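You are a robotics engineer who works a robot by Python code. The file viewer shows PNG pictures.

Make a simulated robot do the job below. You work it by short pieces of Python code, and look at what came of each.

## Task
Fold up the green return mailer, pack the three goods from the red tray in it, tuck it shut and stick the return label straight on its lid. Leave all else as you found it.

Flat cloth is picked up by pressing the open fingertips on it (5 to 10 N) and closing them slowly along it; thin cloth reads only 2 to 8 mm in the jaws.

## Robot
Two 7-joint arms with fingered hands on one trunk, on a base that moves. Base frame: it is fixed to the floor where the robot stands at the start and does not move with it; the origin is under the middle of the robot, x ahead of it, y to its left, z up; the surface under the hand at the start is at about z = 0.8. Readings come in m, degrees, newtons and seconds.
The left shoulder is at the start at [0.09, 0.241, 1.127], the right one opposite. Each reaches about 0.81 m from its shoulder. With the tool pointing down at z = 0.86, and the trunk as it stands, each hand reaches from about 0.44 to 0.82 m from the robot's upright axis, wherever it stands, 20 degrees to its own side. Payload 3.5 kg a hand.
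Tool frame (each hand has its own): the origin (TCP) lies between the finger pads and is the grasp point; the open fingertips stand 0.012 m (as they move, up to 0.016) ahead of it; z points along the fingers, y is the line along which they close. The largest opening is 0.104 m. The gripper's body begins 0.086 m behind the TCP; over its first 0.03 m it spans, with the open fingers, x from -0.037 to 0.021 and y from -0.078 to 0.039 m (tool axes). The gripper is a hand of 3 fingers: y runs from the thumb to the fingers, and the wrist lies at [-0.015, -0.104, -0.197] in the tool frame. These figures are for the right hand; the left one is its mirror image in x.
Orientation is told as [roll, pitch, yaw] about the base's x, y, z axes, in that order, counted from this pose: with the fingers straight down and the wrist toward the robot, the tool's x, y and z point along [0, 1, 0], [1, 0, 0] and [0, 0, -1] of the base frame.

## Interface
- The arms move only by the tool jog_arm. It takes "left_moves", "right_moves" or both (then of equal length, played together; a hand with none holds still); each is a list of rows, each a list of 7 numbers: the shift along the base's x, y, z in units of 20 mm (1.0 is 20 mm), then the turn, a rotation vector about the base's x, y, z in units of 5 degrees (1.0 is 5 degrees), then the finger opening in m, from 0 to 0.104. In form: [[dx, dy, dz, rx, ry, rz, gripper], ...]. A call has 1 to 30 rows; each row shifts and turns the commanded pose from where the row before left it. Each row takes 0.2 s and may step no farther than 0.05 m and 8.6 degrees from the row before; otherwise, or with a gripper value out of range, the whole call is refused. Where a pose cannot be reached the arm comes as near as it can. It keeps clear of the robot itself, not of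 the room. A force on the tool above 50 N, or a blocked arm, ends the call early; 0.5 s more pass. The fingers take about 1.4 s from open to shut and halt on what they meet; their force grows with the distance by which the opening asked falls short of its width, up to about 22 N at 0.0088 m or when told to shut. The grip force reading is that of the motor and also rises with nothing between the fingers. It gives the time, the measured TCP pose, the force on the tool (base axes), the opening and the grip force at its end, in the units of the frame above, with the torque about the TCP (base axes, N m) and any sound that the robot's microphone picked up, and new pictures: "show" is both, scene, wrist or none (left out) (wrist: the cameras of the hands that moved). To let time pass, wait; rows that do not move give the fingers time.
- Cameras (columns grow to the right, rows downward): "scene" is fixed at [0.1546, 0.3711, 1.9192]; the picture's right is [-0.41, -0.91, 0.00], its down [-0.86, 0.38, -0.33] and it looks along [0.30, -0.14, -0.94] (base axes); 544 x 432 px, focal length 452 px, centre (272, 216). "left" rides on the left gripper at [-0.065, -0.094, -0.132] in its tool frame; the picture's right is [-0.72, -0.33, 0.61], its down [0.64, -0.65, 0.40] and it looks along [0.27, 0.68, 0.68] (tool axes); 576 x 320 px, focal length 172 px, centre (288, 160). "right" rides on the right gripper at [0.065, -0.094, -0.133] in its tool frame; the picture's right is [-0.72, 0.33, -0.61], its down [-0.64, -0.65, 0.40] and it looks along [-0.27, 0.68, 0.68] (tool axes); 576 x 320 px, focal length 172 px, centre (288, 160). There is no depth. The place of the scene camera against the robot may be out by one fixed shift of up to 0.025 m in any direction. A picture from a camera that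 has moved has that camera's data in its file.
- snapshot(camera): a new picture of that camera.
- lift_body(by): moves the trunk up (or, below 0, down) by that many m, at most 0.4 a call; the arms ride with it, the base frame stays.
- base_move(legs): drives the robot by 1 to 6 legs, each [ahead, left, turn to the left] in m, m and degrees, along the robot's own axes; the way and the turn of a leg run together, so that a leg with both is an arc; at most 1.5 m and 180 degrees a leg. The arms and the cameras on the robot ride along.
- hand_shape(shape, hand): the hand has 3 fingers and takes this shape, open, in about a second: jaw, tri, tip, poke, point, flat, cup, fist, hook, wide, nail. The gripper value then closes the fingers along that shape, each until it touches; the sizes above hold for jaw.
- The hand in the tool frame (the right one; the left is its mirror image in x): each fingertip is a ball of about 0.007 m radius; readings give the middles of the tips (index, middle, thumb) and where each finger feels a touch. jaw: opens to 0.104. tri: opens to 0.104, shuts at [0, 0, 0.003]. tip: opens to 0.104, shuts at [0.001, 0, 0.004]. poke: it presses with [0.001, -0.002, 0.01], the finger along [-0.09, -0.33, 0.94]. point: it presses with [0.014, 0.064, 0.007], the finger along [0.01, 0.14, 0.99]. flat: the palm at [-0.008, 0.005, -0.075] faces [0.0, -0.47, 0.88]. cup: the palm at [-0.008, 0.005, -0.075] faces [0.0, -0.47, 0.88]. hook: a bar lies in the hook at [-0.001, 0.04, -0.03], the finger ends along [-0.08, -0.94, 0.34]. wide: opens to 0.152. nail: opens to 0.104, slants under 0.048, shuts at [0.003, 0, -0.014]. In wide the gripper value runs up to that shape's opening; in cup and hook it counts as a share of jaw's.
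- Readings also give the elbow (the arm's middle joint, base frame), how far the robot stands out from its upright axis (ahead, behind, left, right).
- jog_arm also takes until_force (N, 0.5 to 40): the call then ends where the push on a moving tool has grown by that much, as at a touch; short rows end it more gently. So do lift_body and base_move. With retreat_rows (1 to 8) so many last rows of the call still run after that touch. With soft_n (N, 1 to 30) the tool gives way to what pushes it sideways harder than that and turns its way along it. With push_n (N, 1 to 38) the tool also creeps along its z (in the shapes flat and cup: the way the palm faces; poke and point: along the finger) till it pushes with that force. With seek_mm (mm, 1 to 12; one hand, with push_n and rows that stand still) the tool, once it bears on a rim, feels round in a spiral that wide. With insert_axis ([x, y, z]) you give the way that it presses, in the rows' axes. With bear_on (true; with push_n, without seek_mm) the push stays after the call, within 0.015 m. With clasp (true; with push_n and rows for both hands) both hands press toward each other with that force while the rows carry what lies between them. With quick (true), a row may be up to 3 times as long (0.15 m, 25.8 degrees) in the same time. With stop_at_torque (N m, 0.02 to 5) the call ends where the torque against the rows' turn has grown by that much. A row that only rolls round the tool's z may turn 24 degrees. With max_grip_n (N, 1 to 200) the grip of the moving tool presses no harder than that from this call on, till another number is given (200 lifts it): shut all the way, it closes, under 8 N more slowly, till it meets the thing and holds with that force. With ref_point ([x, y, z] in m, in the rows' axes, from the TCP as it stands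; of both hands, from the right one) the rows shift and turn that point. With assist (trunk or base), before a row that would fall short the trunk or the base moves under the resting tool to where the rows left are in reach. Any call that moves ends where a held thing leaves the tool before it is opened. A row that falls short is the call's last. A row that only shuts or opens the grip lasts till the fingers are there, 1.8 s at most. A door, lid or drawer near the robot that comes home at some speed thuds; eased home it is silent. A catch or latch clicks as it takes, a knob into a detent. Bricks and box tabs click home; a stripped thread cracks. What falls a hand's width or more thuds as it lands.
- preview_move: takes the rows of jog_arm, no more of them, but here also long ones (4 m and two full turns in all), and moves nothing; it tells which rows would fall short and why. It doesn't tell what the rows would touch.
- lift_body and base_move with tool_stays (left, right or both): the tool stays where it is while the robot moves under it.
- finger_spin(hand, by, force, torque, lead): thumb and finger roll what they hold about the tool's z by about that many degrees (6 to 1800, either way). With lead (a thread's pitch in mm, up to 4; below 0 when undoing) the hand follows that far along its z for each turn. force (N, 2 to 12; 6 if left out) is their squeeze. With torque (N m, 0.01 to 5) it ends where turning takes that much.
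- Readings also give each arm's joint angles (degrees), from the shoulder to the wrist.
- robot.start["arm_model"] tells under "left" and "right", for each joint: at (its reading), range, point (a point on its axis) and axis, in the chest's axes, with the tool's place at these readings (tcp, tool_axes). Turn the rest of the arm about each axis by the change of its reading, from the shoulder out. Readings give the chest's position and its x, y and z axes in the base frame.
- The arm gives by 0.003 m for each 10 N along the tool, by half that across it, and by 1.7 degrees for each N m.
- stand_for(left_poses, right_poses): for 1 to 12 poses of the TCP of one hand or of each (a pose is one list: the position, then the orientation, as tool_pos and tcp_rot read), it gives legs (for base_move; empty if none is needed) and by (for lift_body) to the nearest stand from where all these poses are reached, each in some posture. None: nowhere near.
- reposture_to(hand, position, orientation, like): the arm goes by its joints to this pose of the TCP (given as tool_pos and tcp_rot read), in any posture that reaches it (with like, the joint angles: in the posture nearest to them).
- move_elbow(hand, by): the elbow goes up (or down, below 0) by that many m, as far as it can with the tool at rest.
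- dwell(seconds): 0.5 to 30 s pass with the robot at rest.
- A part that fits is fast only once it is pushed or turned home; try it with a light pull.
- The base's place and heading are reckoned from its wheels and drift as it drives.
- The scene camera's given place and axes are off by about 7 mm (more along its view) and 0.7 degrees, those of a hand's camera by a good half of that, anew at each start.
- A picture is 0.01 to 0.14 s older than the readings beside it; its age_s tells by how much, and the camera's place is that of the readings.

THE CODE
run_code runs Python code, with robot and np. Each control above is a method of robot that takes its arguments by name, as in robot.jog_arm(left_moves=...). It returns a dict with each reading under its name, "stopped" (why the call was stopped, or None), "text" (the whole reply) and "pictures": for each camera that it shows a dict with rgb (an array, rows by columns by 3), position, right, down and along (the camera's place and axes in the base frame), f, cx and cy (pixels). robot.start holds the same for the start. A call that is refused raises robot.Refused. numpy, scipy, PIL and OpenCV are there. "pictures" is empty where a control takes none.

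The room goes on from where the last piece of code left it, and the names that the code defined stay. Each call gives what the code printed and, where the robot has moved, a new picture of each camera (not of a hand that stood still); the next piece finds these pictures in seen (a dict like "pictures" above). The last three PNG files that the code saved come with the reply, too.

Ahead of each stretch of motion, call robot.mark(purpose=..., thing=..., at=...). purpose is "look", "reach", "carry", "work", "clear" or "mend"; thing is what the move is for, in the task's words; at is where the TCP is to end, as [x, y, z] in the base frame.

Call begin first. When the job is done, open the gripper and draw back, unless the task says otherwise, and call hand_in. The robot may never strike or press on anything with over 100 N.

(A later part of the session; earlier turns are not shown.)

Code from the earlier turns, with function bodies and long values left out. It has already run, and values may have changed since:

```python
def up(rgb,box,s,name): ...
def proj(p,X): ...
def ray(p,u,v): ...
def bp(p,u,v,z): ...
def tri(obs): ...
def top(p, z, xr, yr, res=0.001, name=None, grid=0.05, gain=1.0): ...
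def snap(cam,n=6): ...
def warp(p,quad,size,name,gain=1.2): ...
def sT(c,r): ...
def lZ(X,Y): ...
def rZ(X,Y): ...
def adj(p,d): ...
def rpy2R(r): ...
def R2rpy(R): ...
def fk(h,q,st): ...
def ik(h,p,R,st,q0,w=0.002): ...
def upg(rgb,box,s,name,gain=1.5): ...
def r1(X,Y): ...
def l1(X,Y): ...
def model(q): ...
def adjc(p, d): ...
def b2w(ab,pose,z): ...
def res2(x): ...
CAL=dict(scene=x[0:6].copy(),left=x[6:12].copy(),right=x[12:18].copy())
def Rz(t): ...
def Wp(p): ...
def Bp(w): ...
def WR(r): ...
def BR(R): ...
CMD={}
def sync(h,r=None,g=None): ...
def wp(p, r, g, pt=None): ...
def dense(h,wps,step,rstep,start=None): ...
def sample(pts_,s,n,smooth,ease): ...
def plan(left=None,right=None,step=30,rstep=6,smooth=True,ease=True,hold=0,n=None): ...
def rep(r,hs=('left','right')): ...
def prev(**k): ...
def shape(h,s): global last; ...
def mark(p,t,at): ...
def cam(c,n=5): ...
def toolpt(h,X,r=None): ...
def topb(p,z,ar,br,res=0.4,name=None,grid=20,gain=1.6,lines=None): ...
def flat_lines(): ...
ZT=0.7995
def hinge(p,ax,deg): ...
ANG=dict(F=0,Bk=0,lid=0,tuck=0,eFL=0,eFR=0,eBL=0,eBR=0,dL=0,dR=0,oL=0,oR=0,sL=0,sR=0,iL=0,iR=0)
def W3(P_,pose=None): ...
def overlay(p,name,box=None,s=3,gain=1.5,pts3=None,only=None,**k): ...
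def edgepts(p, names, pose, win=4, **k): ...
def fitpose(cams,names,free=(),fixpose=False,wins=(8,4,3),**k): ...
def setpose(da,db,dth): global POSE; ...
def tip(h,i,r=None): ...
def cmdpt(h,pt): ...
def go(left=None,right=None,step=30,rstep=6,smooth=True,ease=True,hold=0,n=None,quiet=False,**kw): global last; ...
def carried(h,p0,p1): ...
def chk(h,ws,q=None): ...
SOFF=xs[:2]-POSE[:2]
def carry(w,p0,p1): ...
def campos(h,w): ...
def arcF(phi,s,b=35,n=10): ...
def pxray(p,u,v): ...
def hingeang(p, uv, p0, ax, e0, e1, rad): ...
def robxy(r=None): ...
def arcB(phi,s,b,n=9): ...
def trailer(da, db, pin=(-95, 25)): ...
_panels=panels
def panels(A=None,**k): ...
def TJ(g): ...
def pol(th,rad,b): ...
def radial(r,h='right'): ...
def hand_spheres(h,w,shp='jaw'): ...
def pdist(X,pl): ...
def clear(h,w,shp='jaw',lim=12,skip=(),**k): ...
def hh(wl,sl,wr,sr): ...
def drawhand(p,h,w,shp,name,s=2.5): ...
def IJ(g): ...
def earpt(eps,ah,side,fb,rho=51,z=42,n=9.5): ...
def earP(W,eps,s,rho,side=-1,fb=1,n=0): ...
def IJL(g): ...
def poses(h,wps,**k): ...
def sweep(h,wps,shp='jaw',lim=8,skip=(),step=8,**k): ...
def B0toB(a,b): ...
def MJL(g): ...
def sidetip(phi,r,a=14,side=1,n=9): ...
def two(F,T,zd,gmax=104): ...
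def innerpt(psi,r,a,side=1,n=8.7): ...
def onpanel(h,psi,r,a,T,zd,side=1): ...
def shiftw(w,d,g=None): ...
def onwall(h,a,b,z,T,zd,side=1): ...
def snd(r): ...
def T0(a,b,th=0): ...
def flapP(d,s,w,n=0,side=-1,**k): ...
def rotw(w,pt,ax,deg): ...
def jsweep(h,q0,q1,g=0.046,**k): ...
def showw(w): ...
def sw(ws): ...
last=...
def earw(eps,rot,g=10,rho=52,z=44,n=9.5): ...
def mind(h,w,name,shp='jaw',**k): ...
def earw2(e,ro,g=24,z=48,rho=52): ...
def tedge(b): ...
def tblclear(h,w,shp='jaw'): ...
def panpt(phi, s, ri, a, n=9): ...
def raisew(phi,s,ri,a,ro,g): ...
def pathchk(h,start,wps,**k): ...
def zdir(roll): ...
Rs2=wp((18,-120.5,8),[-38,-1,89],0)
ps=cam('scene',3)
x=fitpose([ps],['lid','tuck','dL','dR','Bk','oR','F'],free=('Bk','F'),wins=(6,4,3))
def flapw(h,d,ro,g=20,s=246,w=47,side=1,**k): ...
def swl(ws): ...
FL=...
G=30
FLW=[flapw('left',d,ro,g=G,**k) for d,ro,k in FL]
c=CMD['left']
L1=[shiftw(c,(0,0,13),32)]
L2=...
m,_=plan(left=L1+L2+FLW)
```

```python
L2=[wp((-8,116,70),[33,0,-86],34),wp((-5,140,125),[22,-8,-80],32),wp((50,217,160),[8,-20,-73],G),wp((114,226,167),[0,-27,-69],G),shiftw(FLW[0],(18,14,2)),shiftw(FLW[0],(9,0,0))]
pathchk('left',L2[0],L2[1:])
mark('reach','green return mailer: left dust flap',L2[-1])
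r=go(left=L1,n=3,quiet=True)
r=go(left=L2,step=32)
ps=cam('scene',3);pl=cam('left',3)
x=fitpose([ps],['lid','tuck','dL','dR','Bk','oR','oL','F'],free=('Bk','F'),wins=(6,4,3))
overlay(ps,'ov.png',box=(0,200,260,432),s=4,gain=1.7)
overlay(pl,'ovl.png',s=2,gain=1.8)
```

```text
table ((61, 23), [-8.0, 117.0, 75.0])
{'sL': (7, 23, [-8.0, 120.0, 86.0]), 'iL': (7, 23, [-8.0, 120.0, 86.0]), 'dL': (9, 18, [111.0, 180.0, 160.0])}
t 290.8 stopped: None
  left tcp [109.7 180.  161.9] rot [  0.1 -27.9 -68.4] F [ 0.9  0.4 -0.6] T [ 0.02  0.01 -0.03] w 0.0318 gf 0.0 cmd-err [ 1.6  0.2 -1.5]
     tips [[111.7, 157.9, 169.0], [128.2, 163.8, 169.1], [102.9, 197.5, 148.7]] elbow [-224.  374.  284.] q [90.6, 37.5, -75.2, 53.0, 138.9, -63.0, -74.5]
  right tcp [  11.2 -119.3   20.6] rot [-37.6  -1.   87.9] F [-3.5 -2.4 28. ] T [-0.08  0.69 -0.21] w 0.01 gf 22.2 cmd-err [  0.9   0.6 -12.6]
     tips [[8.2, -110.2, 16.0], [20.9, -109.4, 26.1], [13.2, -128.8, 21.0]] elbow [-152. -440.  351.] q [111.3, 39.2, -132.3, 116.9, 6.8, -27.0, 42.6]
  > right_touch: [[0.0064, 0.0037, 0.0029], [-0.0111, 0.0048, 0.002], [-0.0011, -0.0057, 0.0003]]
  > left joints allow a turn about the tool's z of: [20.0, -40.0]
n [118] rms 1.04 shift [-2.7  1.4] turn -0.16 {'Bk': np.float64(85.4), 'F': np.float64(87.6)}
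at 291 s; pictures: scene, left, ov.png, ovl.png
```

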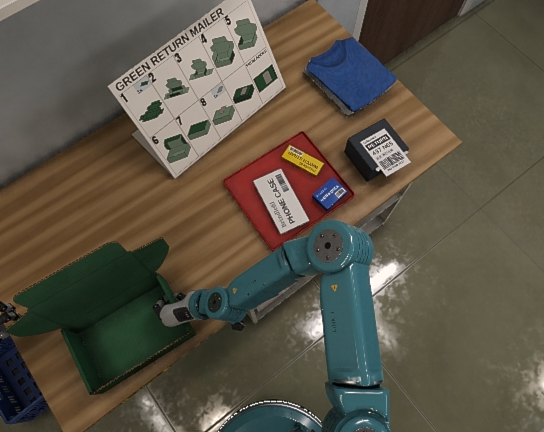

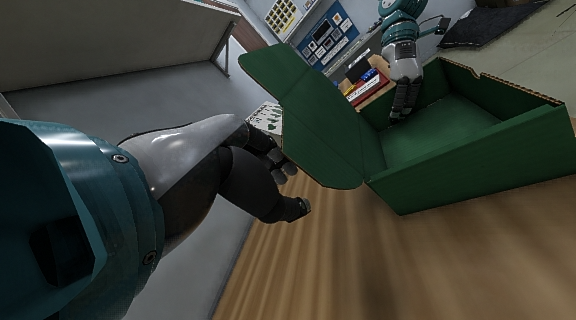

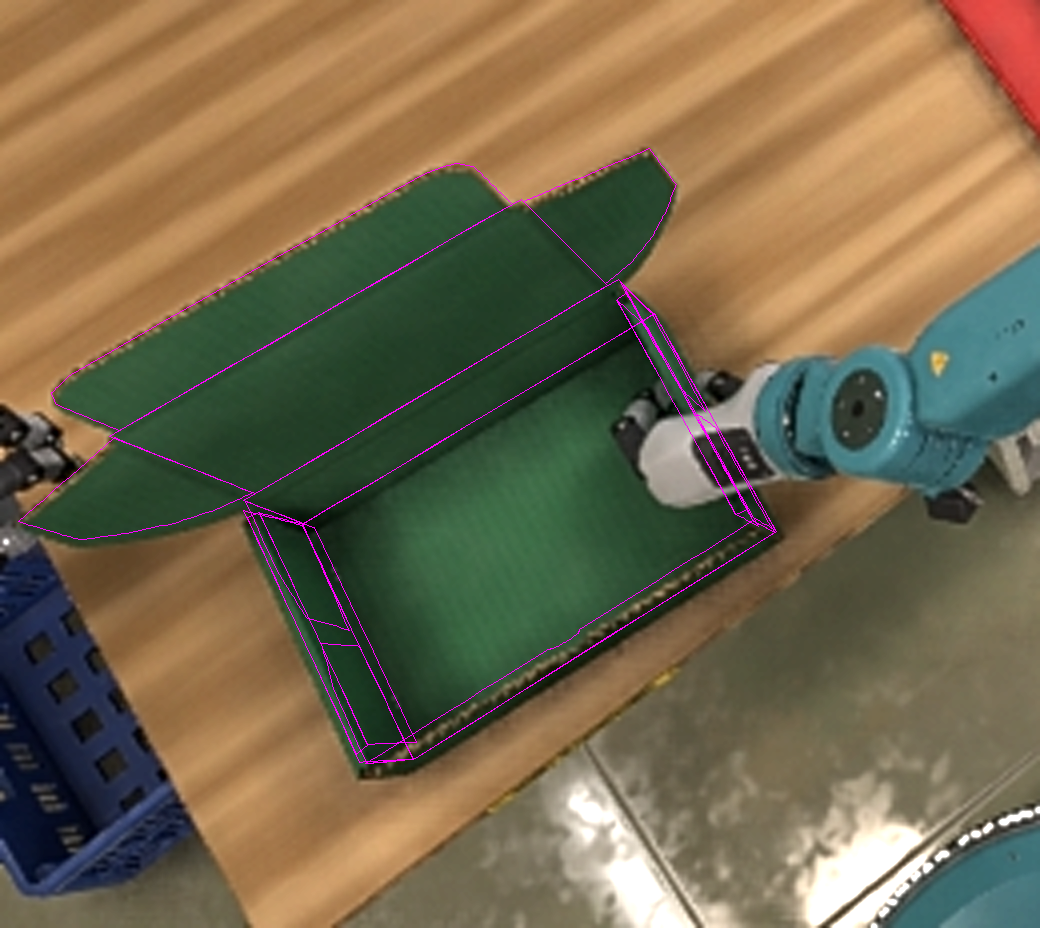

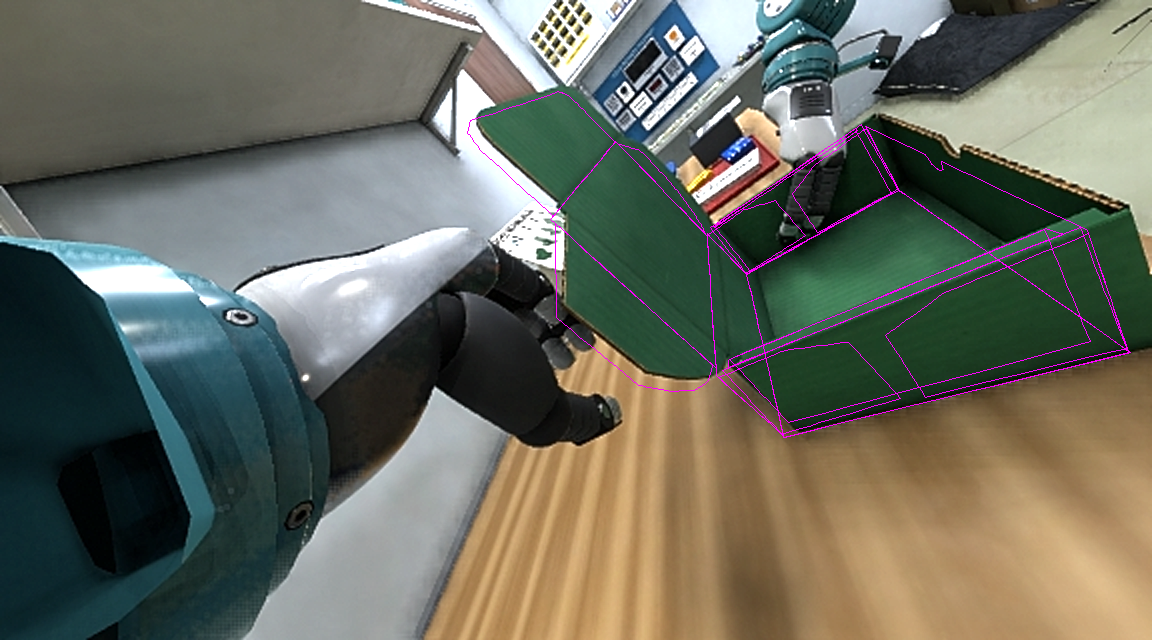

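```python
upg(pl['rgb'],(340,40,576,230),5,'z1.png',2.2)
upg(ps['rgb'],(50,255,210,405),7,'z2.png',2.0)
print(CAL)
```

```text
{'scene': array([-0.00028993, -0.00747853,  0.01245714,  0.01098686, -0.00902426,
       -0.00315885]), 'left': array([-0.00039419,  0.00211734, -0.00713806, -0.00172174,  0.00335258,
        0.00111185]), 'right': array([ 0.00041938, -0.00074863,  0.00742287, -0.00172207,  0.0040666 ,
        0.00341039])}
at 291 s; pictures: z1.png, z2.png
```

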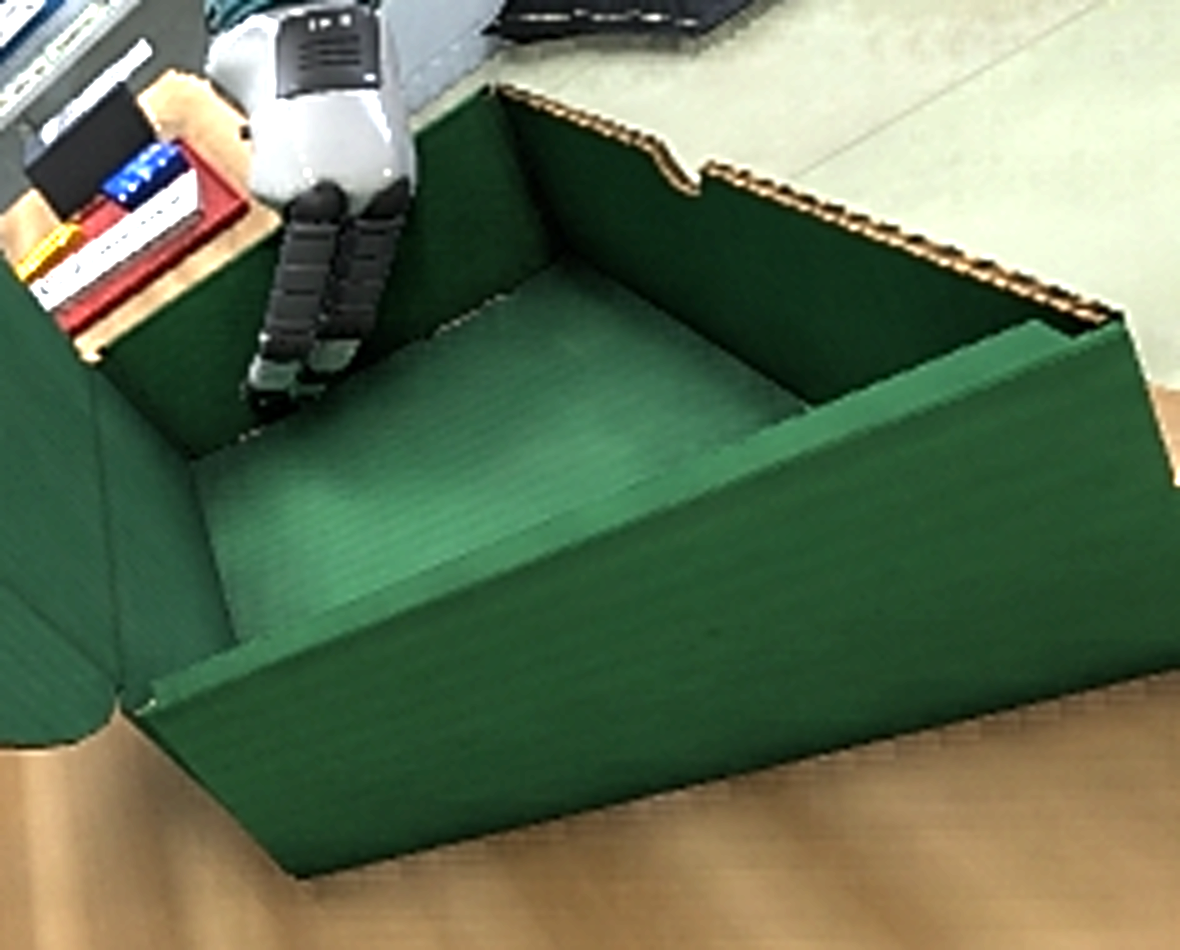

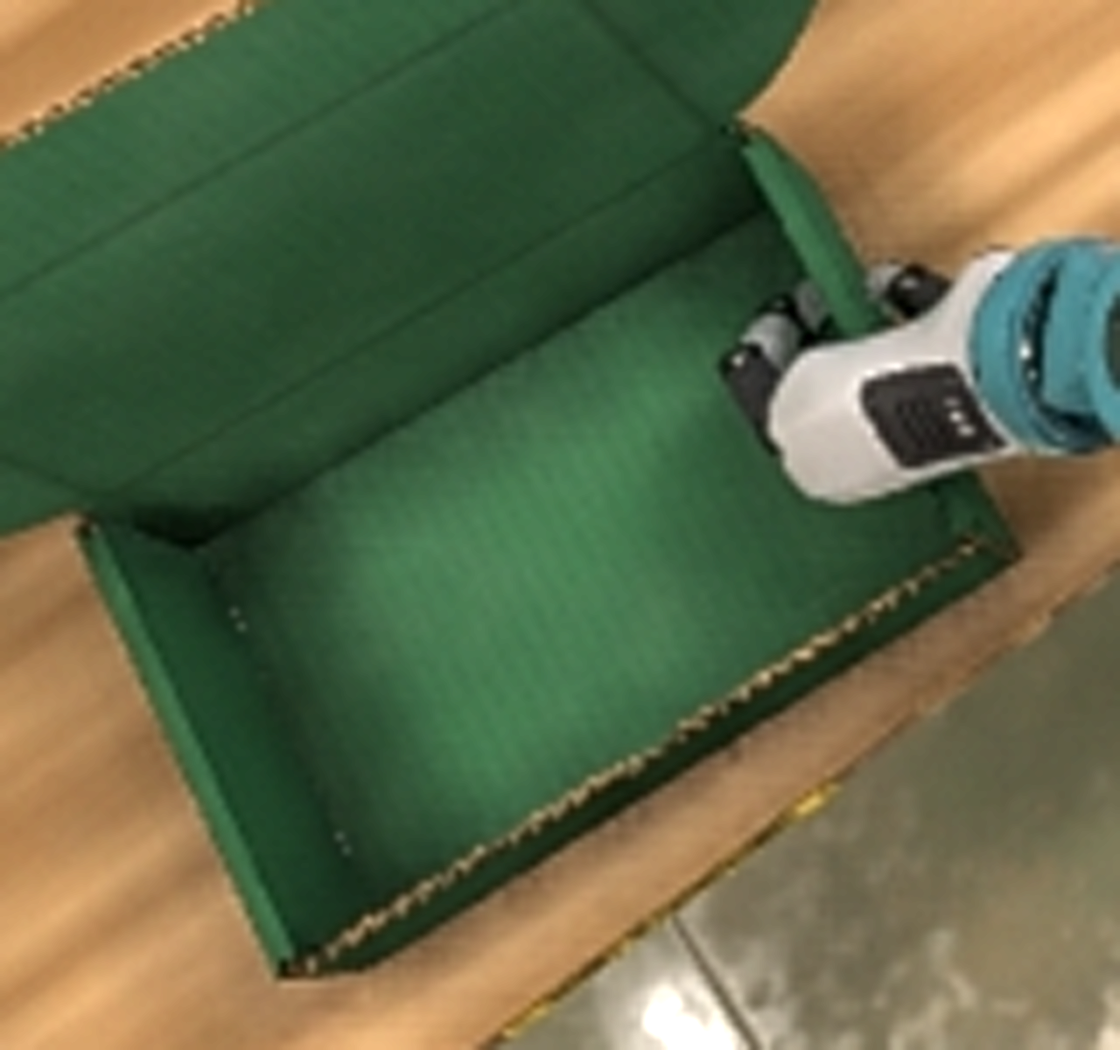

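```python
Lz=lambda u,v:(pl,340+u/5,40+v/5)
Sz=lambda u,v:(ps,50+u/7,255+v/7)
for nm,o in [('front-left top outer',[Lz(1124,315),Sz(277,975)]),('front-right top',[Lz(492,88),Sz(988,535)]),('back-left top outer',[Lz(135,712),Sz(77,530)]),('notch right',[Lz(655,138),Sz(683,724)]),('notch left',[Lz(712,168),Sz(640,762)]),('back-right floor',[Lz(191,457),Sz(768,213)]),('left strip back in',[Lz(152,683),Sz(104,528)]),('left strip front in',[Lz(1035,320),Sz(296,952)])]:
    X,e=tri(o);print(nm,np.round(Bp(X),1),e)
print('bl bottom',np.round(Bp(bp(pl,340+297/5,40+878/5,ZT)),1),np.round(Bp(bp(pl,340+1180/5,40+668/5,ZT)),1))
print('front bottom',np.round(Bp(bp(ps,50+365/7,255+970/7,ZT)),1),np.round(Bp(bp(ps,50+1022/7,255+555/7,ZT)),1))
print('floor corners',np.round(Bp(bp(ps,50+195/7,255+550/7,ZT+.003)),1),np.round(Bp(bp(ps,50+768/7,255+213/7,ZT+.003)),1),np.round(Bp(bp(pl,340+560/5,40+262/5,ZT+.003)),1),np.round(Bp(bp(pl,340+191/5,40+457/5,ZT+.003)),1))
```

```text
front-left top outer [-86.3 122.2  84.7] [array([-4.5,  1. ]), array([-0. ,  0.9])]
front-right top [ -87.7 -122.    79.1] [array([-1.5,  0.7]), array([0.3, 0.9])]
back-left top outer [ 69.4 120.6  82.6] [array([-1. ,  0.2]), array([0.4, 0.4])]
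notch right [-88.  -14.1  81.7] [array([-3.1,  1.3]), array([0.3, 1.3])]
notch left [-89.7   3.8  75.2] [array([-3.3,  1.3]), array([0.2, 1.3])]
back-right floor [  60.9 -104.5   17.3] [array([-0.9,  0.3]), array([0.4, 0.7])]
left strip back in [ 64.5 112.9  82.9] [array([-1.6,  0.3]), array([0.5, 0.7])]
left strip front in [-82.7 114.7  83.6] [array([-2.6,  0.6]), array([0. , 0.6])]
bl bottom [ 67.7 116.    0. ] [-84.5 117.9   0. ]
front bottom [-83.2 125.1   0. ] [ -83.2 -121.2    0. ]
floor corners [ 69.4 116.3   3. ] [  67.3 -102.9    3. ] [ -83.2 -120.7    3. ] [  63.3 -129.9    3. ]
at 291 s; pictures: none, as the robot has not moved
```

```python
setpose(-5.5,1,-0.3);ANG.update(Bk=84.3,F=88.5)
FLW=[flapw('left',d,ro,g=G,**k) for d,ro,k in FL]
mark('work','green return mailer: left dust flap',FLW[-1])
r=go(left=FLW[:-1],step=16)
ps=cam('scene',3);pl=cam('left',3)
overlay(ps,'ov.png',box=(0,200,260,432),s=4,gain=1.7,dL=155,lid=-4)
overlay(pl,'ovl.png',s=2,gain=1.8,dL=155,lid=-4)
```

```text
t 293.2 stopped: None
  left tcp [ 56.8  94.7 161.9] rot [ -1.2 -49.1 -41.2] F [-3.4  7.   5.5] T [-0.24  0.48 -0.19] w 0.0327 gf 0.0 cmd-err [ 3.  -4.2 -3.3]
     tips [[68.0, 76.8, 177.6], [77.7, 91.2, 176.4], [43.8, 103.5, 139.5]] elbow [-296.  438.  260.] q [80.7, 55.5, -85.5, 108.1, 127.5, 6.7, -51.1]
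  right tcp [  17.1 -118.3   20.2] rot [-37.9  -0.9  88.2] F [-2.2 -3.2 25.9] T [-0.07  0.58 -0.22] w 0.01 gf 22.5 cmd-err [  1.1  -1.4 -12.2]
     tips [[13.9, -110.1, 14.9], [26.8, -108.3, 25.8], [19.8, -127.5, 21.2]] elbow [-146. -443.  347.] q [110.9, 39.4, -132.1, 116.8, 6.3, -27.1, 42.6]
  > left_touch: [[-0.0146, 0.0281, -0.0659], -, [0.0006, -0.023, 0.0053]]
  > right_touch: [[0.0061, 0.0049, 0.0034], [-0.0112, 0.0057, 0.002], [-0.0022, -0.0051, 0.0007]]
  > left joints allow a turn about the tool's z of: [190.0, -40.0]
at 293 s; pictures: scene, left, ov.png, ovl.png
```

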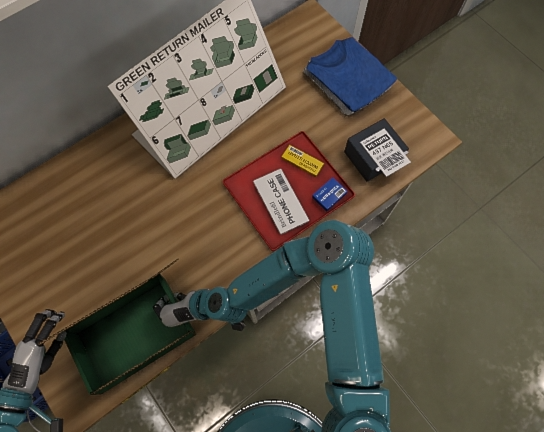

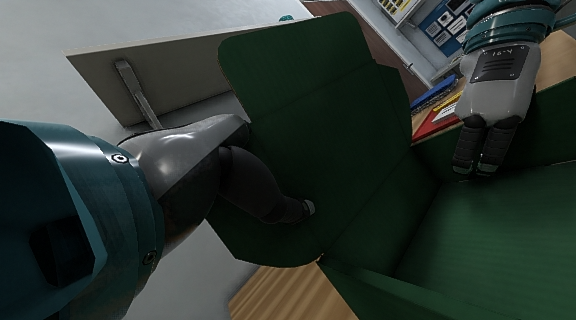

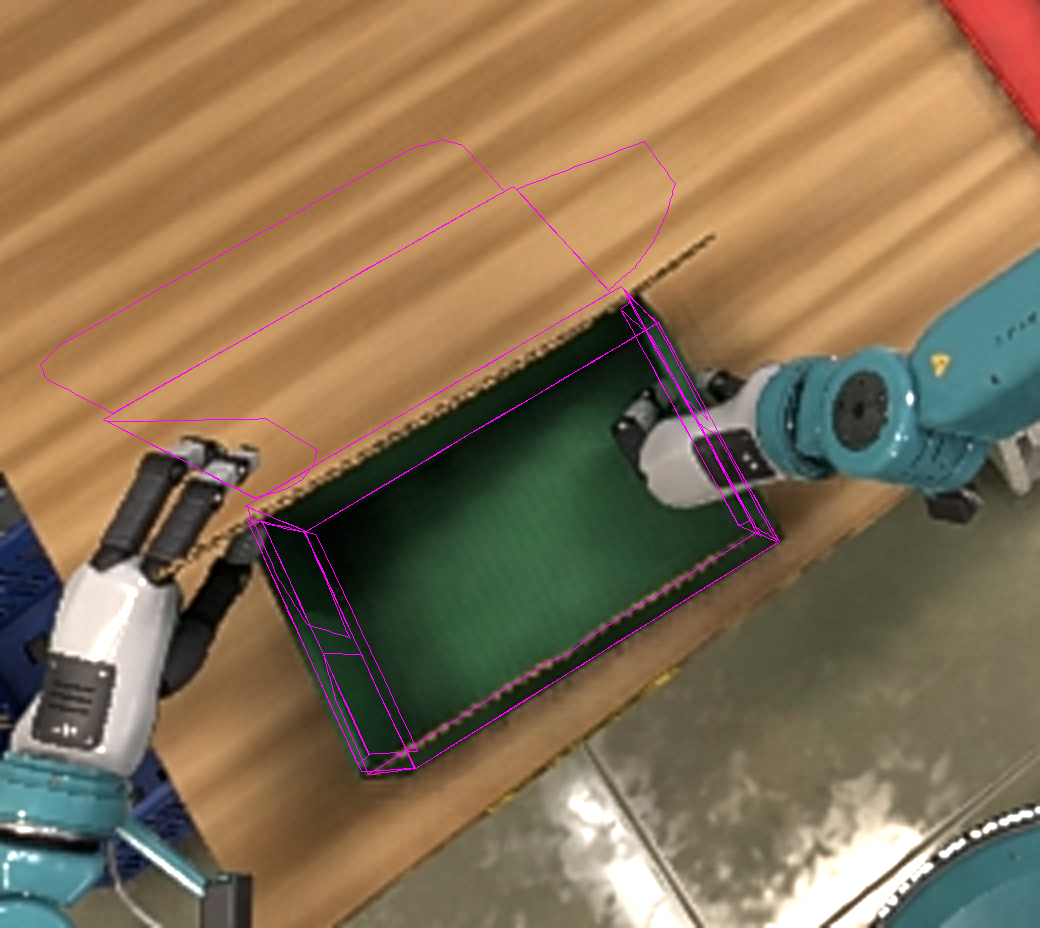

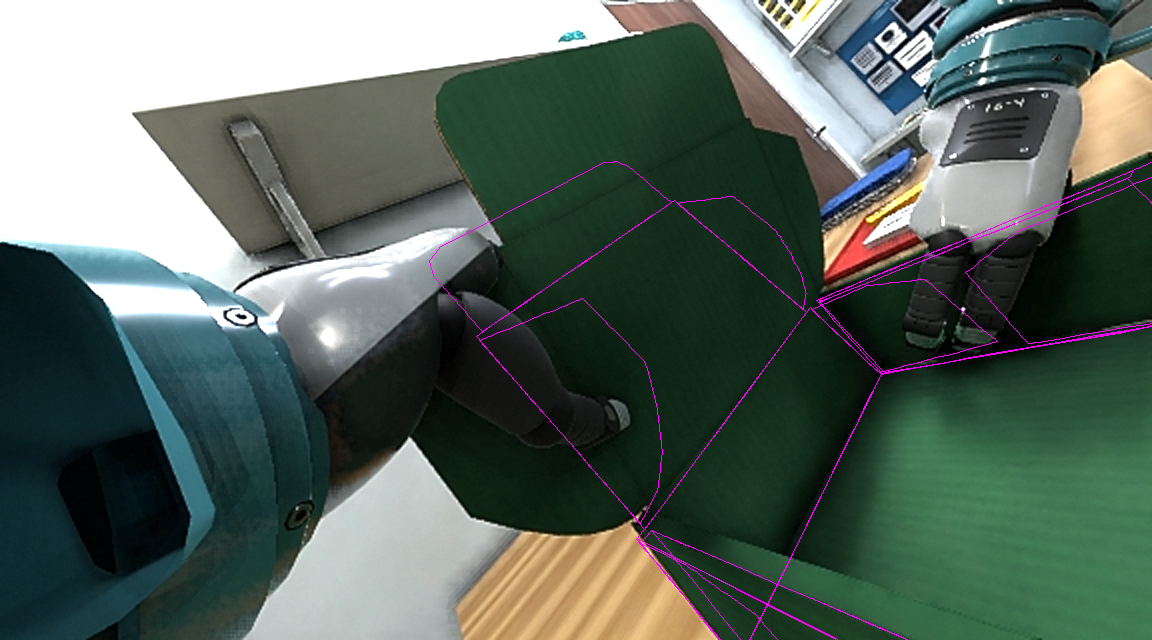

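```python
def touches(h,r=None):
    r=r or last;p=np.array(r[h+'_tool_pos']);R=rpy2R(r[h+'_tcp_rot'])
    return [None if t is None else np.round(Bp(p+R@np.array(t)),1) for t in r.get(h+'_touch',[None]*3)]
print(touches('left'))
best=None
for bk in (84,87,90):
    x=fitpose([pl,ps],['lid','tuck','dL','dR'],free=('lid','dL'),fixpose=True,wins=(10,6,4),Bk=bk,lid=24+84-bk)
overlay(pl,'ovl.png',s=2,gain=1.8,Bk=88,lid=21,dL=0)
overlay(ps,'ov.png',box=(0,200,260,432),s=4,gain=1.7,Bk=88,lid=21,dL=0)
```

```text
[array([ 24.3, 105.6, 226.5]), None, array([ 48.8, 102.4, 141. ])]
n [8, 32] rms 1.36 shift [-0. -0.] turn -0.00 {'lid': np.float64(28.9), 'dL': np.float64(0.0)}
n [11, 51] rms 2.02 shift [-0. -0.] turn -0.00 {'lid': np.float64(24.6), 'dL': np.float64(0.0)}
n [11, 66] rms 1.60 shift [-0. -0.] turn -0.00 {'lid': np.float64(20.0), 'dL': np.float64(0.0)}
at 293 s; pictures: ovl.png, ov.png
```

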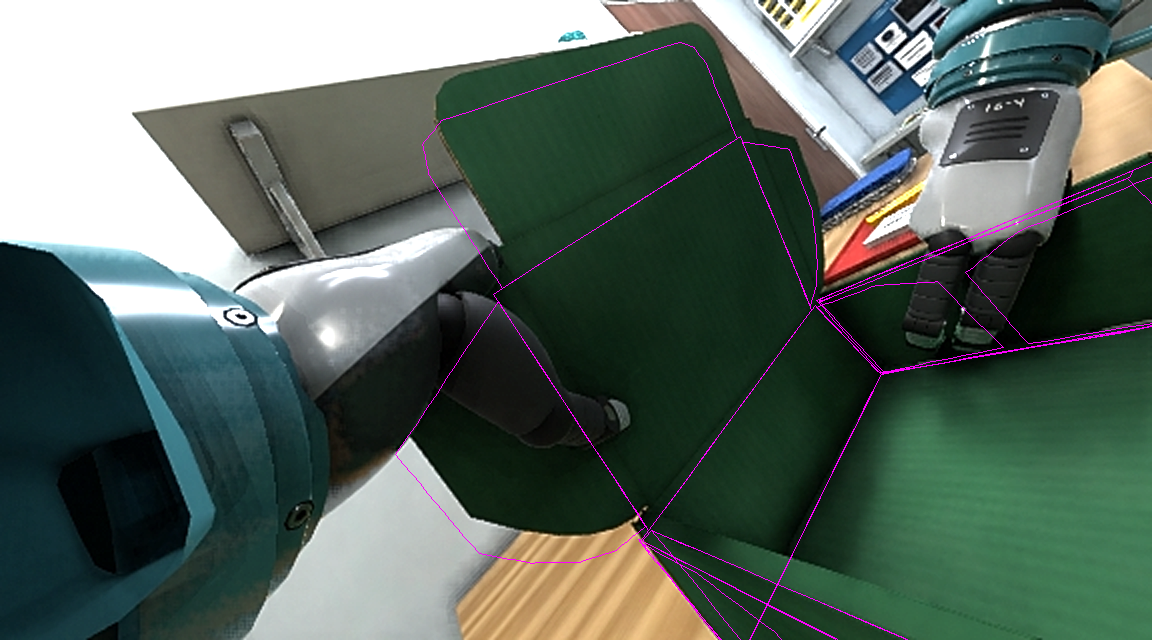

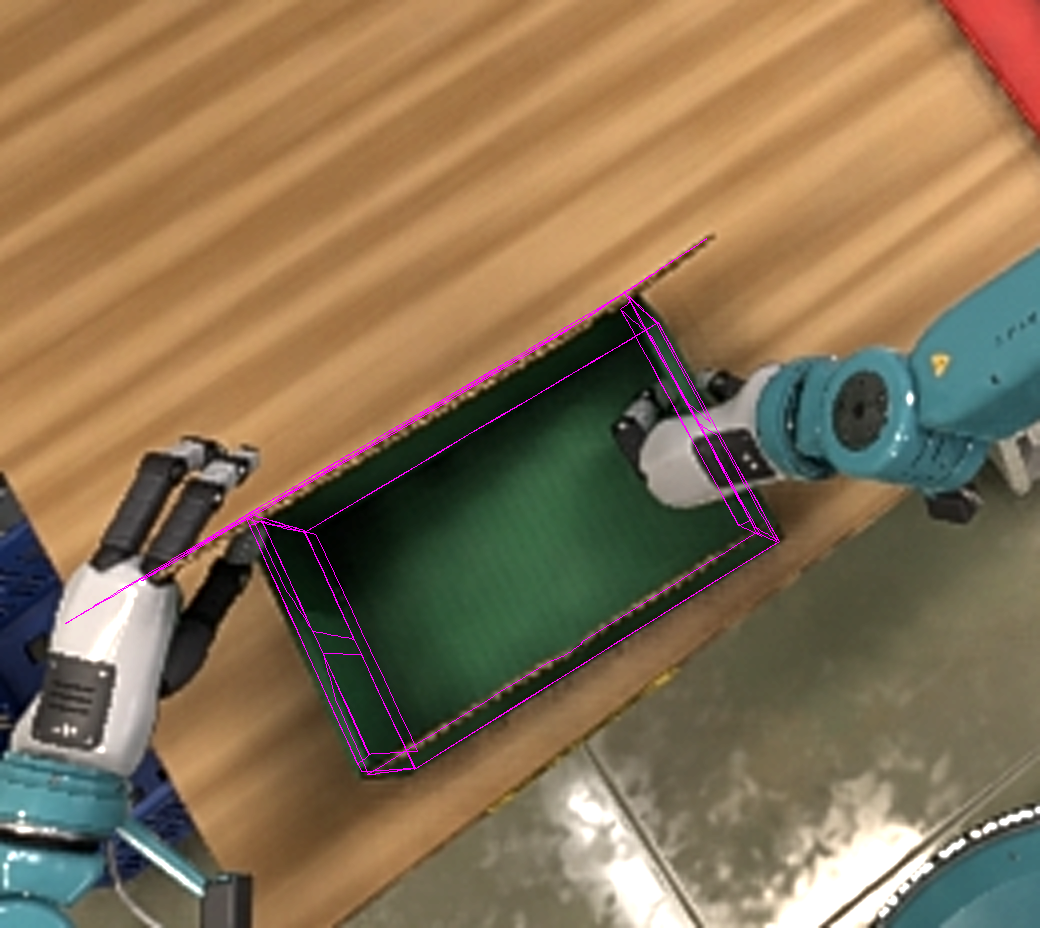

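```python
FL=[(0,[0,-35,-68],{'lid':3}),(25,[0,-35,-67],{'lid':11,'Bk':87}),(58,[0,-36,-65],{'lid':8,'Bk':87}),(90,[0,-38,-60],{'lid':2}),(130,[0,-44,-50],{'lid':-6}),(155,[0,-49,-42],{'lid':-10}),(172,[0,-52,-35],{'lid':-12})]
FLW=[flapw('left',d,ro,g=G,s=219,w=52,**k) for d,ro,k in FL]
swl([CMD['left']]+FLW)
for (d,ro,k),w in zip(FL,FLW): print(d,clear('left',w,dL=d,**k))
B1=[wp((80,125,172),[0,-46,-50],34,IJL(34)),wp((92,160,158),[0,-40,-62],34,IJL(34)),shiftw(FLW[0],(4,3,0))]
swl(B1)
for w,l in zip(B1,(14,6,3)): print(clear('left',w,lid=l,Bk=86))
chk('left',B1+FLW)
```

```text
[ 60.  91. 159.] [ -0. -49. -42.] 30 thumb [ 51.  99. 140.] index [ 69.  74. 173.] middle [ 80.  87. 173.]
[107. 184. 131.] [  0. -35. -68.] 30 thumb [101. 200. 116.] index [109. 163. 141.] middle [125. 169. 141.]
[ 57. 183. 130.] [ -0. -35. -67.] 30 thumb [ 50. 198. 114.] index [ 59. 162. 140.] middle [ 75. 168. 139.]
[ 34. 167. 128.] [  0. -36. -65.] 30 thumb [ 27. 182. 113.] index [ 37. 146. 139.] middle [ 53. 153. 138.]
[ 33. 140. 134.] [ -0. -38. -60.] 30 thumb [ 25. 154. 118.] index [ 38. 120. 145.] middle [ 53. 128. 145.]
[ 47. 103. 137.] [  0. -44. -50.] 30 thumb [ 38. 114. 119.] index [ 54.  85. 150.] middle [ 67.  95. 150.]
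[ 61.  86. 134.] [ -0. -49. -42.] 30 thumb [ 52.  94. 115.] index [ 70.  70. 149.] middle [ 81.  82. 149.]
[ 73.  76. 131.] [  0. -52. -35.] 30 thumb [ 63.  83. 111.] index [ 83.  62. 146.] middle [ 93.  76. 146.]
0 {'dL': (0, 17)}
25 {'dL': (0, 23)}
58 {'dL': (0, 23)}
90 {'dL': (0, 23)}
130 {'dL': (0, 32)}
155 {'dL': (0, 32)}
172 {'lid': (5, 32), 'dL': (0, 32)}
[ 72. 144. 157.] [  0. -46. -50.] 34 thumb [ 62. 155. 137.] index [ 80. 125. 172.] middle [ 93. 136. 172.]
[ 87. 181. 145.] [  0. -40. -62.] 34 thumb [ 80. 196. 127.] index [ 92. 160. 158.] middle [107. 168. 158.]
[111. 187. 131.] [  0. -35. -68.] 30 thumb [105. 203. 116.] index [113. 166. 141.] middle [129. 172. 141.]
{'lid': (10, 23), 'dL': (-3, 17)}
{'dL': (-3, 18)}
{'dL': (10, 17)}
left [ 72. 144. 157.] [  0. -46. -50.] q [ 68.  54. -63.  94. 141. -21. -71.] err 0.0 elbow [-309.  432.  227.] wrist [-54. 318. 219.]
left [ 87. 181. 145.] [  0. -40. -62.] q [ 75.  47. -63.  71. 144. -50. -78.] err 0.0 elbow [-273.  410.  236.] wrist [  4. 371. 229.]
left [111. 187. 131.] [  0. -35. -68.] q [ 82.  37. -66.  50. 141. -65. -83.] err 0.0 elbow [-228.  370.  249.] wrist [ 51. 377. 233.]
left [107. 184. 131.] [  0. -35. -68.] q [ 81.  38. -66.  52. 141. -63. -82.] err 0.0 elbow [-233.  375.  248.] wrist [ 47. 374. 233.]
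left [ 57. 183. 130.] [ -0. -35. -67.] q [ 76.  50. -66.  75. 142. -53. -77.] err 0.0 elbow [-282.  420.  243.] wrist [ -7. 372. 231.]
left [ 34. 167. 128.] [  0. -36. -65.] q [ 73.  55. -66.  86. 141. -45. -74.] err 0.0 elbow [-305.  435.  242.] wrist [-37. 355. 226.]
left [ 33. 140. 134.] [ -0. -38. -60.] q [ 72.  56. -69.  94. 139. -33. -69.] err 0.0 elbow [-311.  439.  242.] wrist [-56. 324. 225.]
left [ 47. 103. 137.] [  0. -44. -50.] q [ 72.  55. -74. 103. 136. -10. -65.] err 0.0 elbow [-306.  434.  237.] wrist [-78. 275. 206.]
left [ 61.  86. 134.] [ -0. -49. -42.] q [ 70.  52. -77. 106. 136.   5. -67.] err 0.0 elbow [-299.  425.  224.] wrist [-90. 243. 185.]
left [ 73.  76. 131.] [  0. -52. -35.] q [ 69.  49. -79. 107. 138.  18. -70.] err 0.0 elbow [-290.  414.  214.] wrist [-99. 215. 170.]
at 293 s; pictures: none, as the robot has not moved
```

```python
mark('mend','green return mailer: left dust flap',FLW[0])
r=go(left=[wp((76,128,172),[0,-46,-50],36,IJL(36)),wp((90,162,158),[0,-40,-62],36,IJL(36)),shiftw(FLW[0],(-6,-1,0))],step=24,quiet=None)
mark('work','green return mailer: left dust flap',FLW[2])
r=go(left=FLW[1:3],step=16)
print(touches('left'))
ps=cam('scene',3);pl=cam('left',3)
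overlay(ps,'ov.png',box=(0,200,260,432),s=4,gain=1.7,dL=58,lid=8,Bk=87)
overlay(pl,'ovl.png',s=2,gain=1.8,dL=58,lid=8,Bk=87)
```

```text
t 294.9 stopped: None
  left tcp [100.5 184.1 131.1] rot [ -0.3 -35.  -68. ] F [ 0.3 -0.1  0.3] T [0.01 0.02 0.  ] w 0.0297 gf 0.1 cmd-err [ 0.8 -0.9 -0.1]
     tips [[101.8, 162.8, 141.2], [118.7, 168.9, 140.9], [94.2, 196.8, 119.2]] elbow [-237.  373.  229.] q [74.9, 37.1, -53.5, 54.8, 130.4, -66.3, -77.7]
  > right_touch: [[0.0068, 0.0044, 0.0031], [-0.011, 0.0048, 0.0017], [-0.0024, -0.0054, 0.001]]
  > left joints allow a turn about the tool's z of: [20.0, -40.0]
t 296.4 stopped: None
  left tcp [ 34.6 169.  126.9] rot [  0.  -36.  -64.6] F [0.7 2.6 0.5] T [-0.03  0.05  0.01] w 0.0291 gf 0.0 cmd-err [-0.6 -1.9  1.4]
     tips [[36.6, 149.9, 136.0], [53.5, 155.1, 137.1], [27.5, 184.8, 111.8]] elbow [-310.  424.  217.] q [63.7, 52.2, -52.9, 85.7, 131.1, -48.9, -69.0]
  right tcp [  17.2 -118.2   19.9] rot [-37.6  -0.9  88.1] F [-2.6 -1.8 26. ] T [-0.03  0.57 -0.19] w 0.0099 gf 21.5 cmd-err [  1.   -1.5 -11.9]
     tips [[14.0, -110.0, 14.6], [26.9, -108.3, 25.4], [20.2, -128.3, 21.0]] elbow [-145. -444.  351.] q [110.5, 39.2, -132.1, 116.5, 6.1, -27.0, 42.7]
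  > left_touch: [[-0.0109, 0.0205, 0.0073], -, -]
  > right_touch: [[0.0064, 0.0041, 0.0031], [-0.0108, 0.0053, 0.0007], [-0.0036, -0.0049, 0.001]]
  > left joints allow a turn about the tool's z of: [120.0, -30.0]
[array([ 33.7, 145.4, 133. ]), None, None]
at 296 s; pictures: scene, left, ov.png, ovl.png
```

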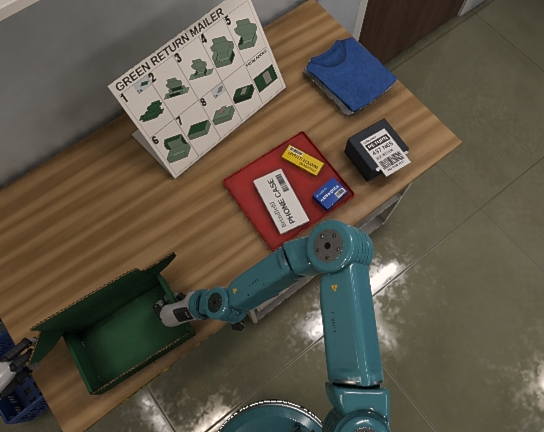

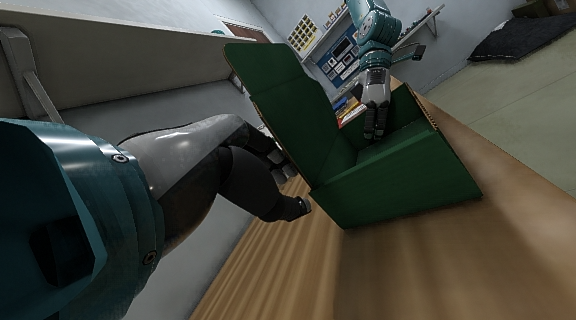

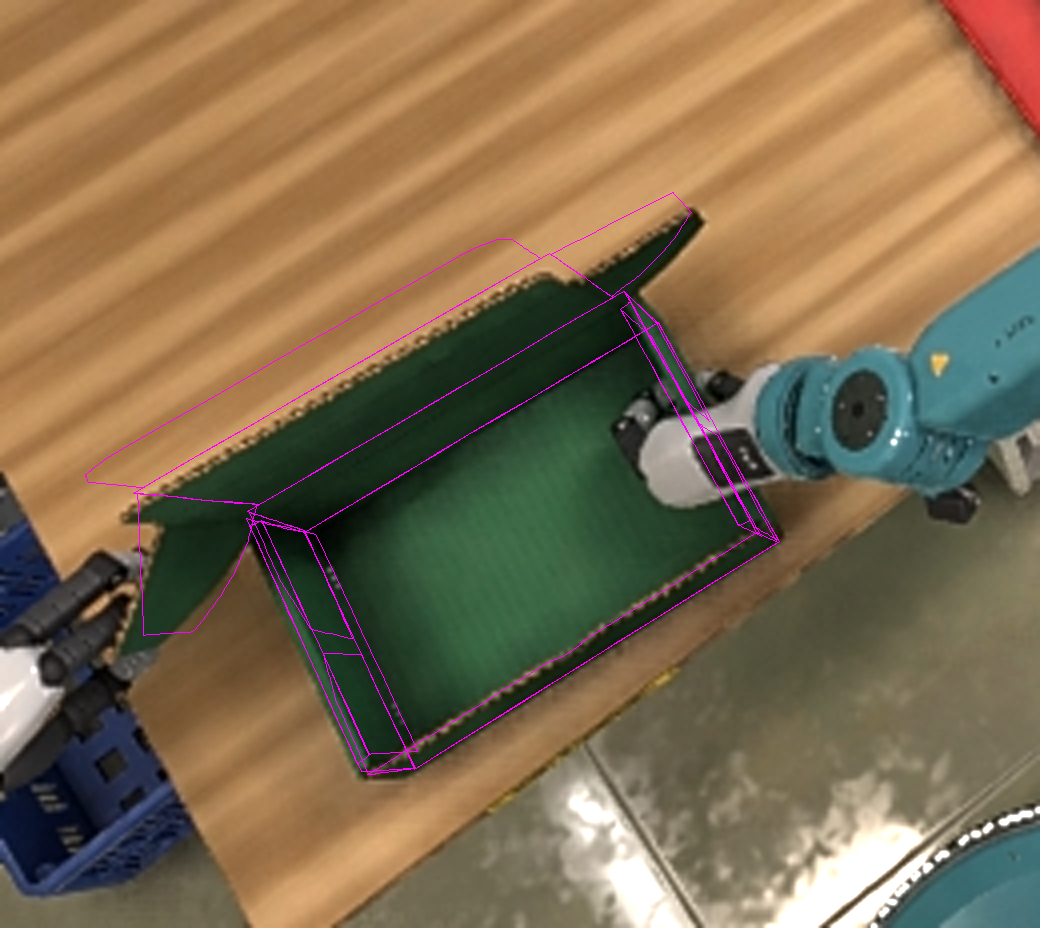

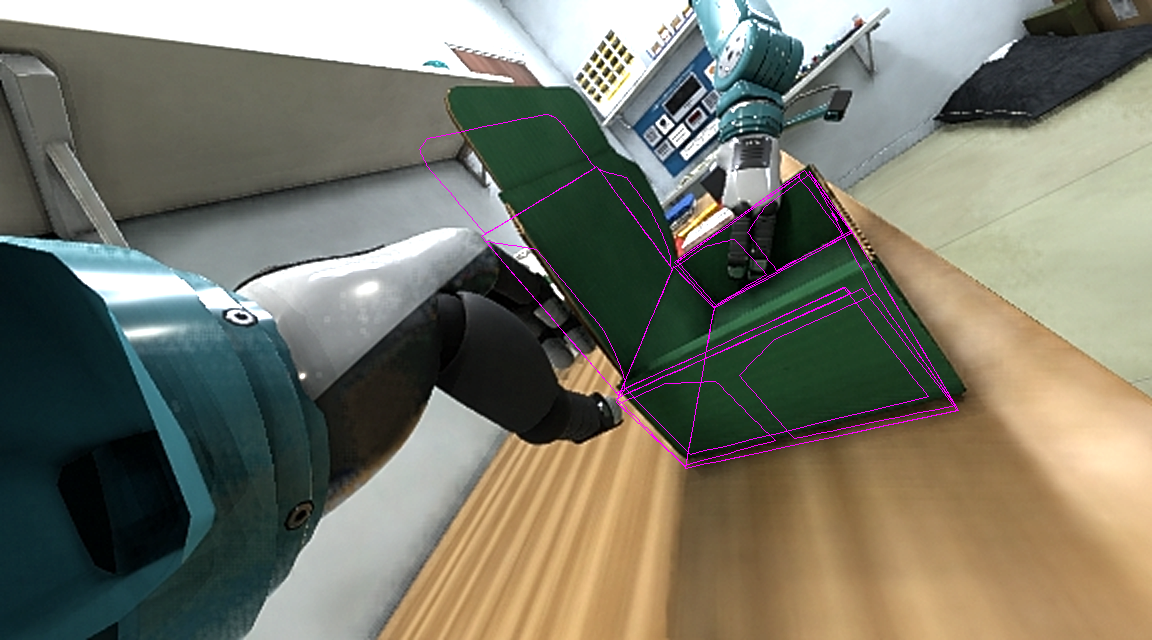

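```python
def panels(A=None,**k):
    A=dict(A or ANG);A.update(k);out=_panels(A)
    T=hinge((-80,0,0),(0,-1,0),A.get('rear',0))@hinge((0,119,0),(-1,0,0),A.get('rollR',0))@hinge((0,-122,0),(1,0,0),A.get('rollL',0))
    return {n:(T[:3,:3]@p.T).T+T[:3,3] for n,p in out.items()}
ANG['rollL']=0
x=fitpose([pl,ps],['lid','tuck','dL','dR','oL','F'],free=('lid','dL','rollL'),fixpose=True,wins=(10,6,4),Bk=87,lid=14,dL=45,rollL=2)
K=dict(Bk=87,lid=x[3],dL=x[4],rollL=x[5])
overlay(pl,'ovl.png',box=(200,30,500,250),s=4,gain=1.8,**K)
overlay(ps,'ov.png',box=(0,200,260,432),s=4,gain=1.7,**K)
```

```text
n [44, 105] rms 2.09 shift [0. 0.] turn 0.00 {'lid': np.float64(15.3), 'dL': np.float64(45.3), 'rollL': np.float64(2.0)}
at 296 s; pictures: ovl.png, ov.png
```

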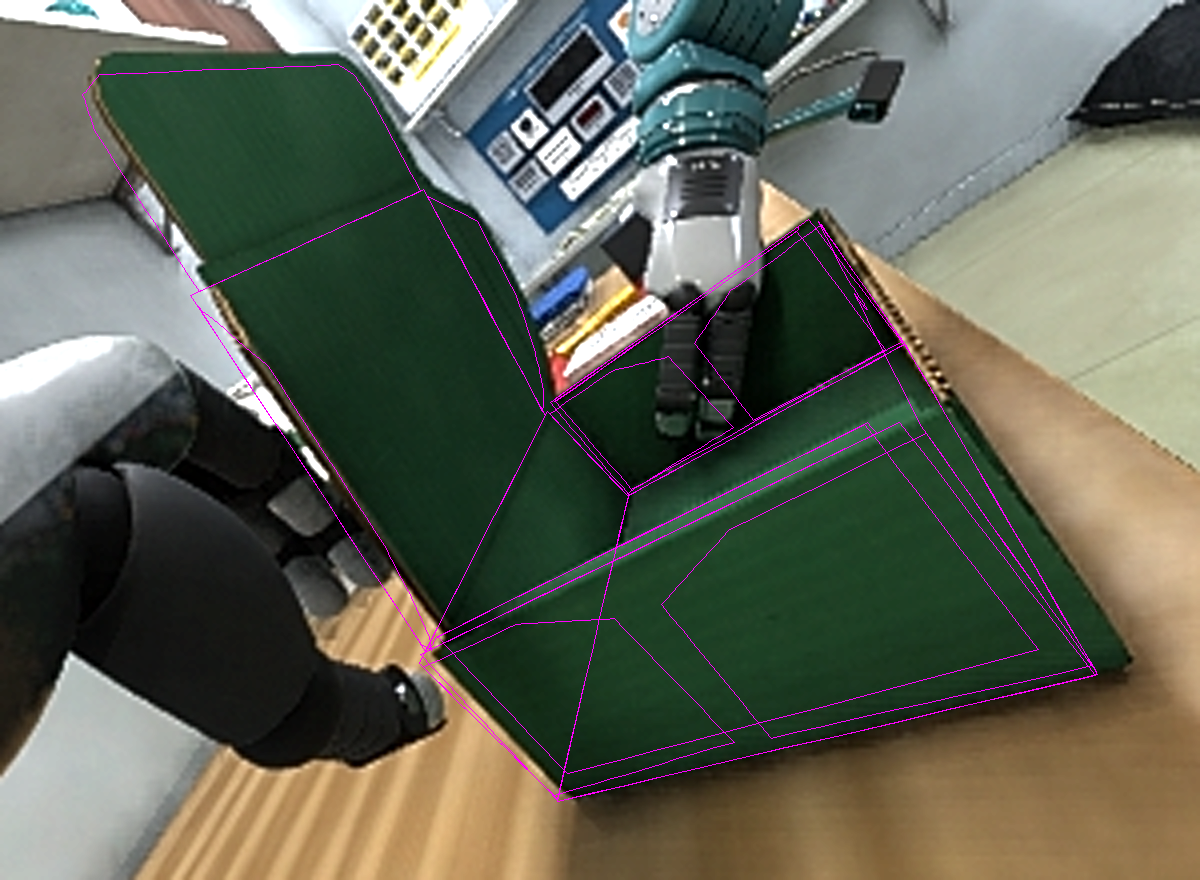

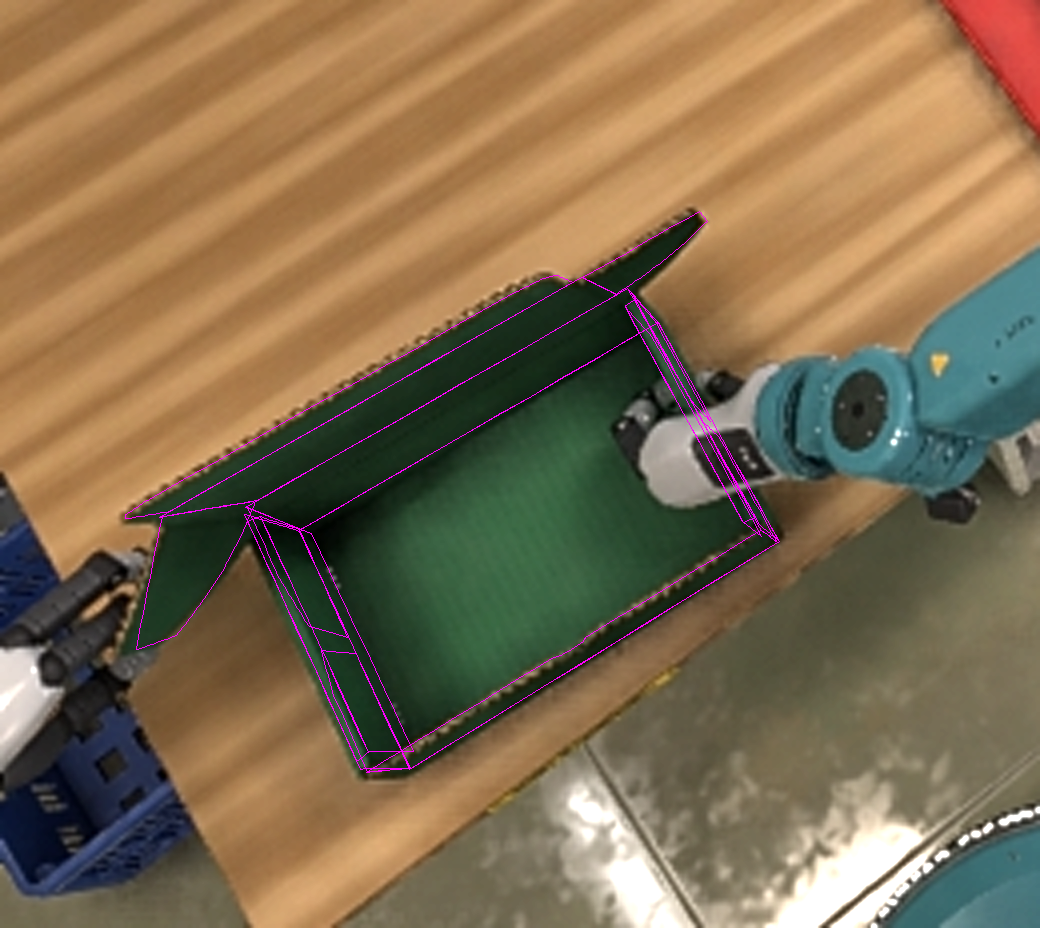

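```python
Rhold=rotw(CMD['right'],(0,-122,0),(1,0,0),-4)
mark('work','green return mailer: left dust flap',FLW[5])
r=go(left=FLW[3:6],right=[Rhold,Rhold],step=13)
print(touches('left'))
ps=cam('scene',3);pl=cam('left',3)
K=dict(dL=150,lid=-10)
overlay(ps,'ov.png',box=(0,200,260,432),s=4,gain=1.7,**K)
overlay(pl,'ovl.png',s=2,gain=2.2,**K)
```

```text
t 298.3 stopped: None
  left tcp [ 57.5  88.3 134.3] rot [ -0.2 -48.9 -41.6] F [-2.5  2.8 -0.2] T [-0.07 -0.03  0.08] w 0.03 gf 0.1 cmd-err [ 3.4 -2.4  0.1]
     tips [[66.9, 70.9, 150.0], [77.5, 85.0, 147.4], [47.6, 97.6, 115.7]] elbow [-297.  428.  244.] q [75.6, 53.3, -84.4, 105.7, 116.4, 8.5, -44.3]
  right tcp [  18.7 -116.7   18.9] rot [-38.6   2.6  88.7] F [-1.8 -1.1 21.8] T [ 0.23  0.03 -0.07] w 0.01 gf 21.7 cmd-err [ -0.5  -2.4 -11.1]
     tips [[15.6, -108.9, 13.1], [28.7, -107.8, 23.0], [21.5, -128.3, 19.0]] elbow [-145. -436.  351.] q [109.9, 37.7, -130.6, 116.1, 13.1, -29.6, 34.8]
  > left_touch: [[-0.0023, 0.0261, 0.012], [0.0152, 0.0262, 0.0082], -]
  > right_touch: [[0.0079, 0.0062, 0.0051], [-0.011, 0.0031, 0.0017], [-0.0014, -0.006, 0.0009]]
  > left joints allow a turn about the tool's z of: [0.0, -40.0]
  > right joints allow a turn about the tool's z of: [180.0, -20.0]
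[array([ 75.5,  69.2, 146.1]), array([ 85.1,  84.1, 148.6]), None]
at 298 s; pictures: scene, right, left, ov.png, ovl.png
```

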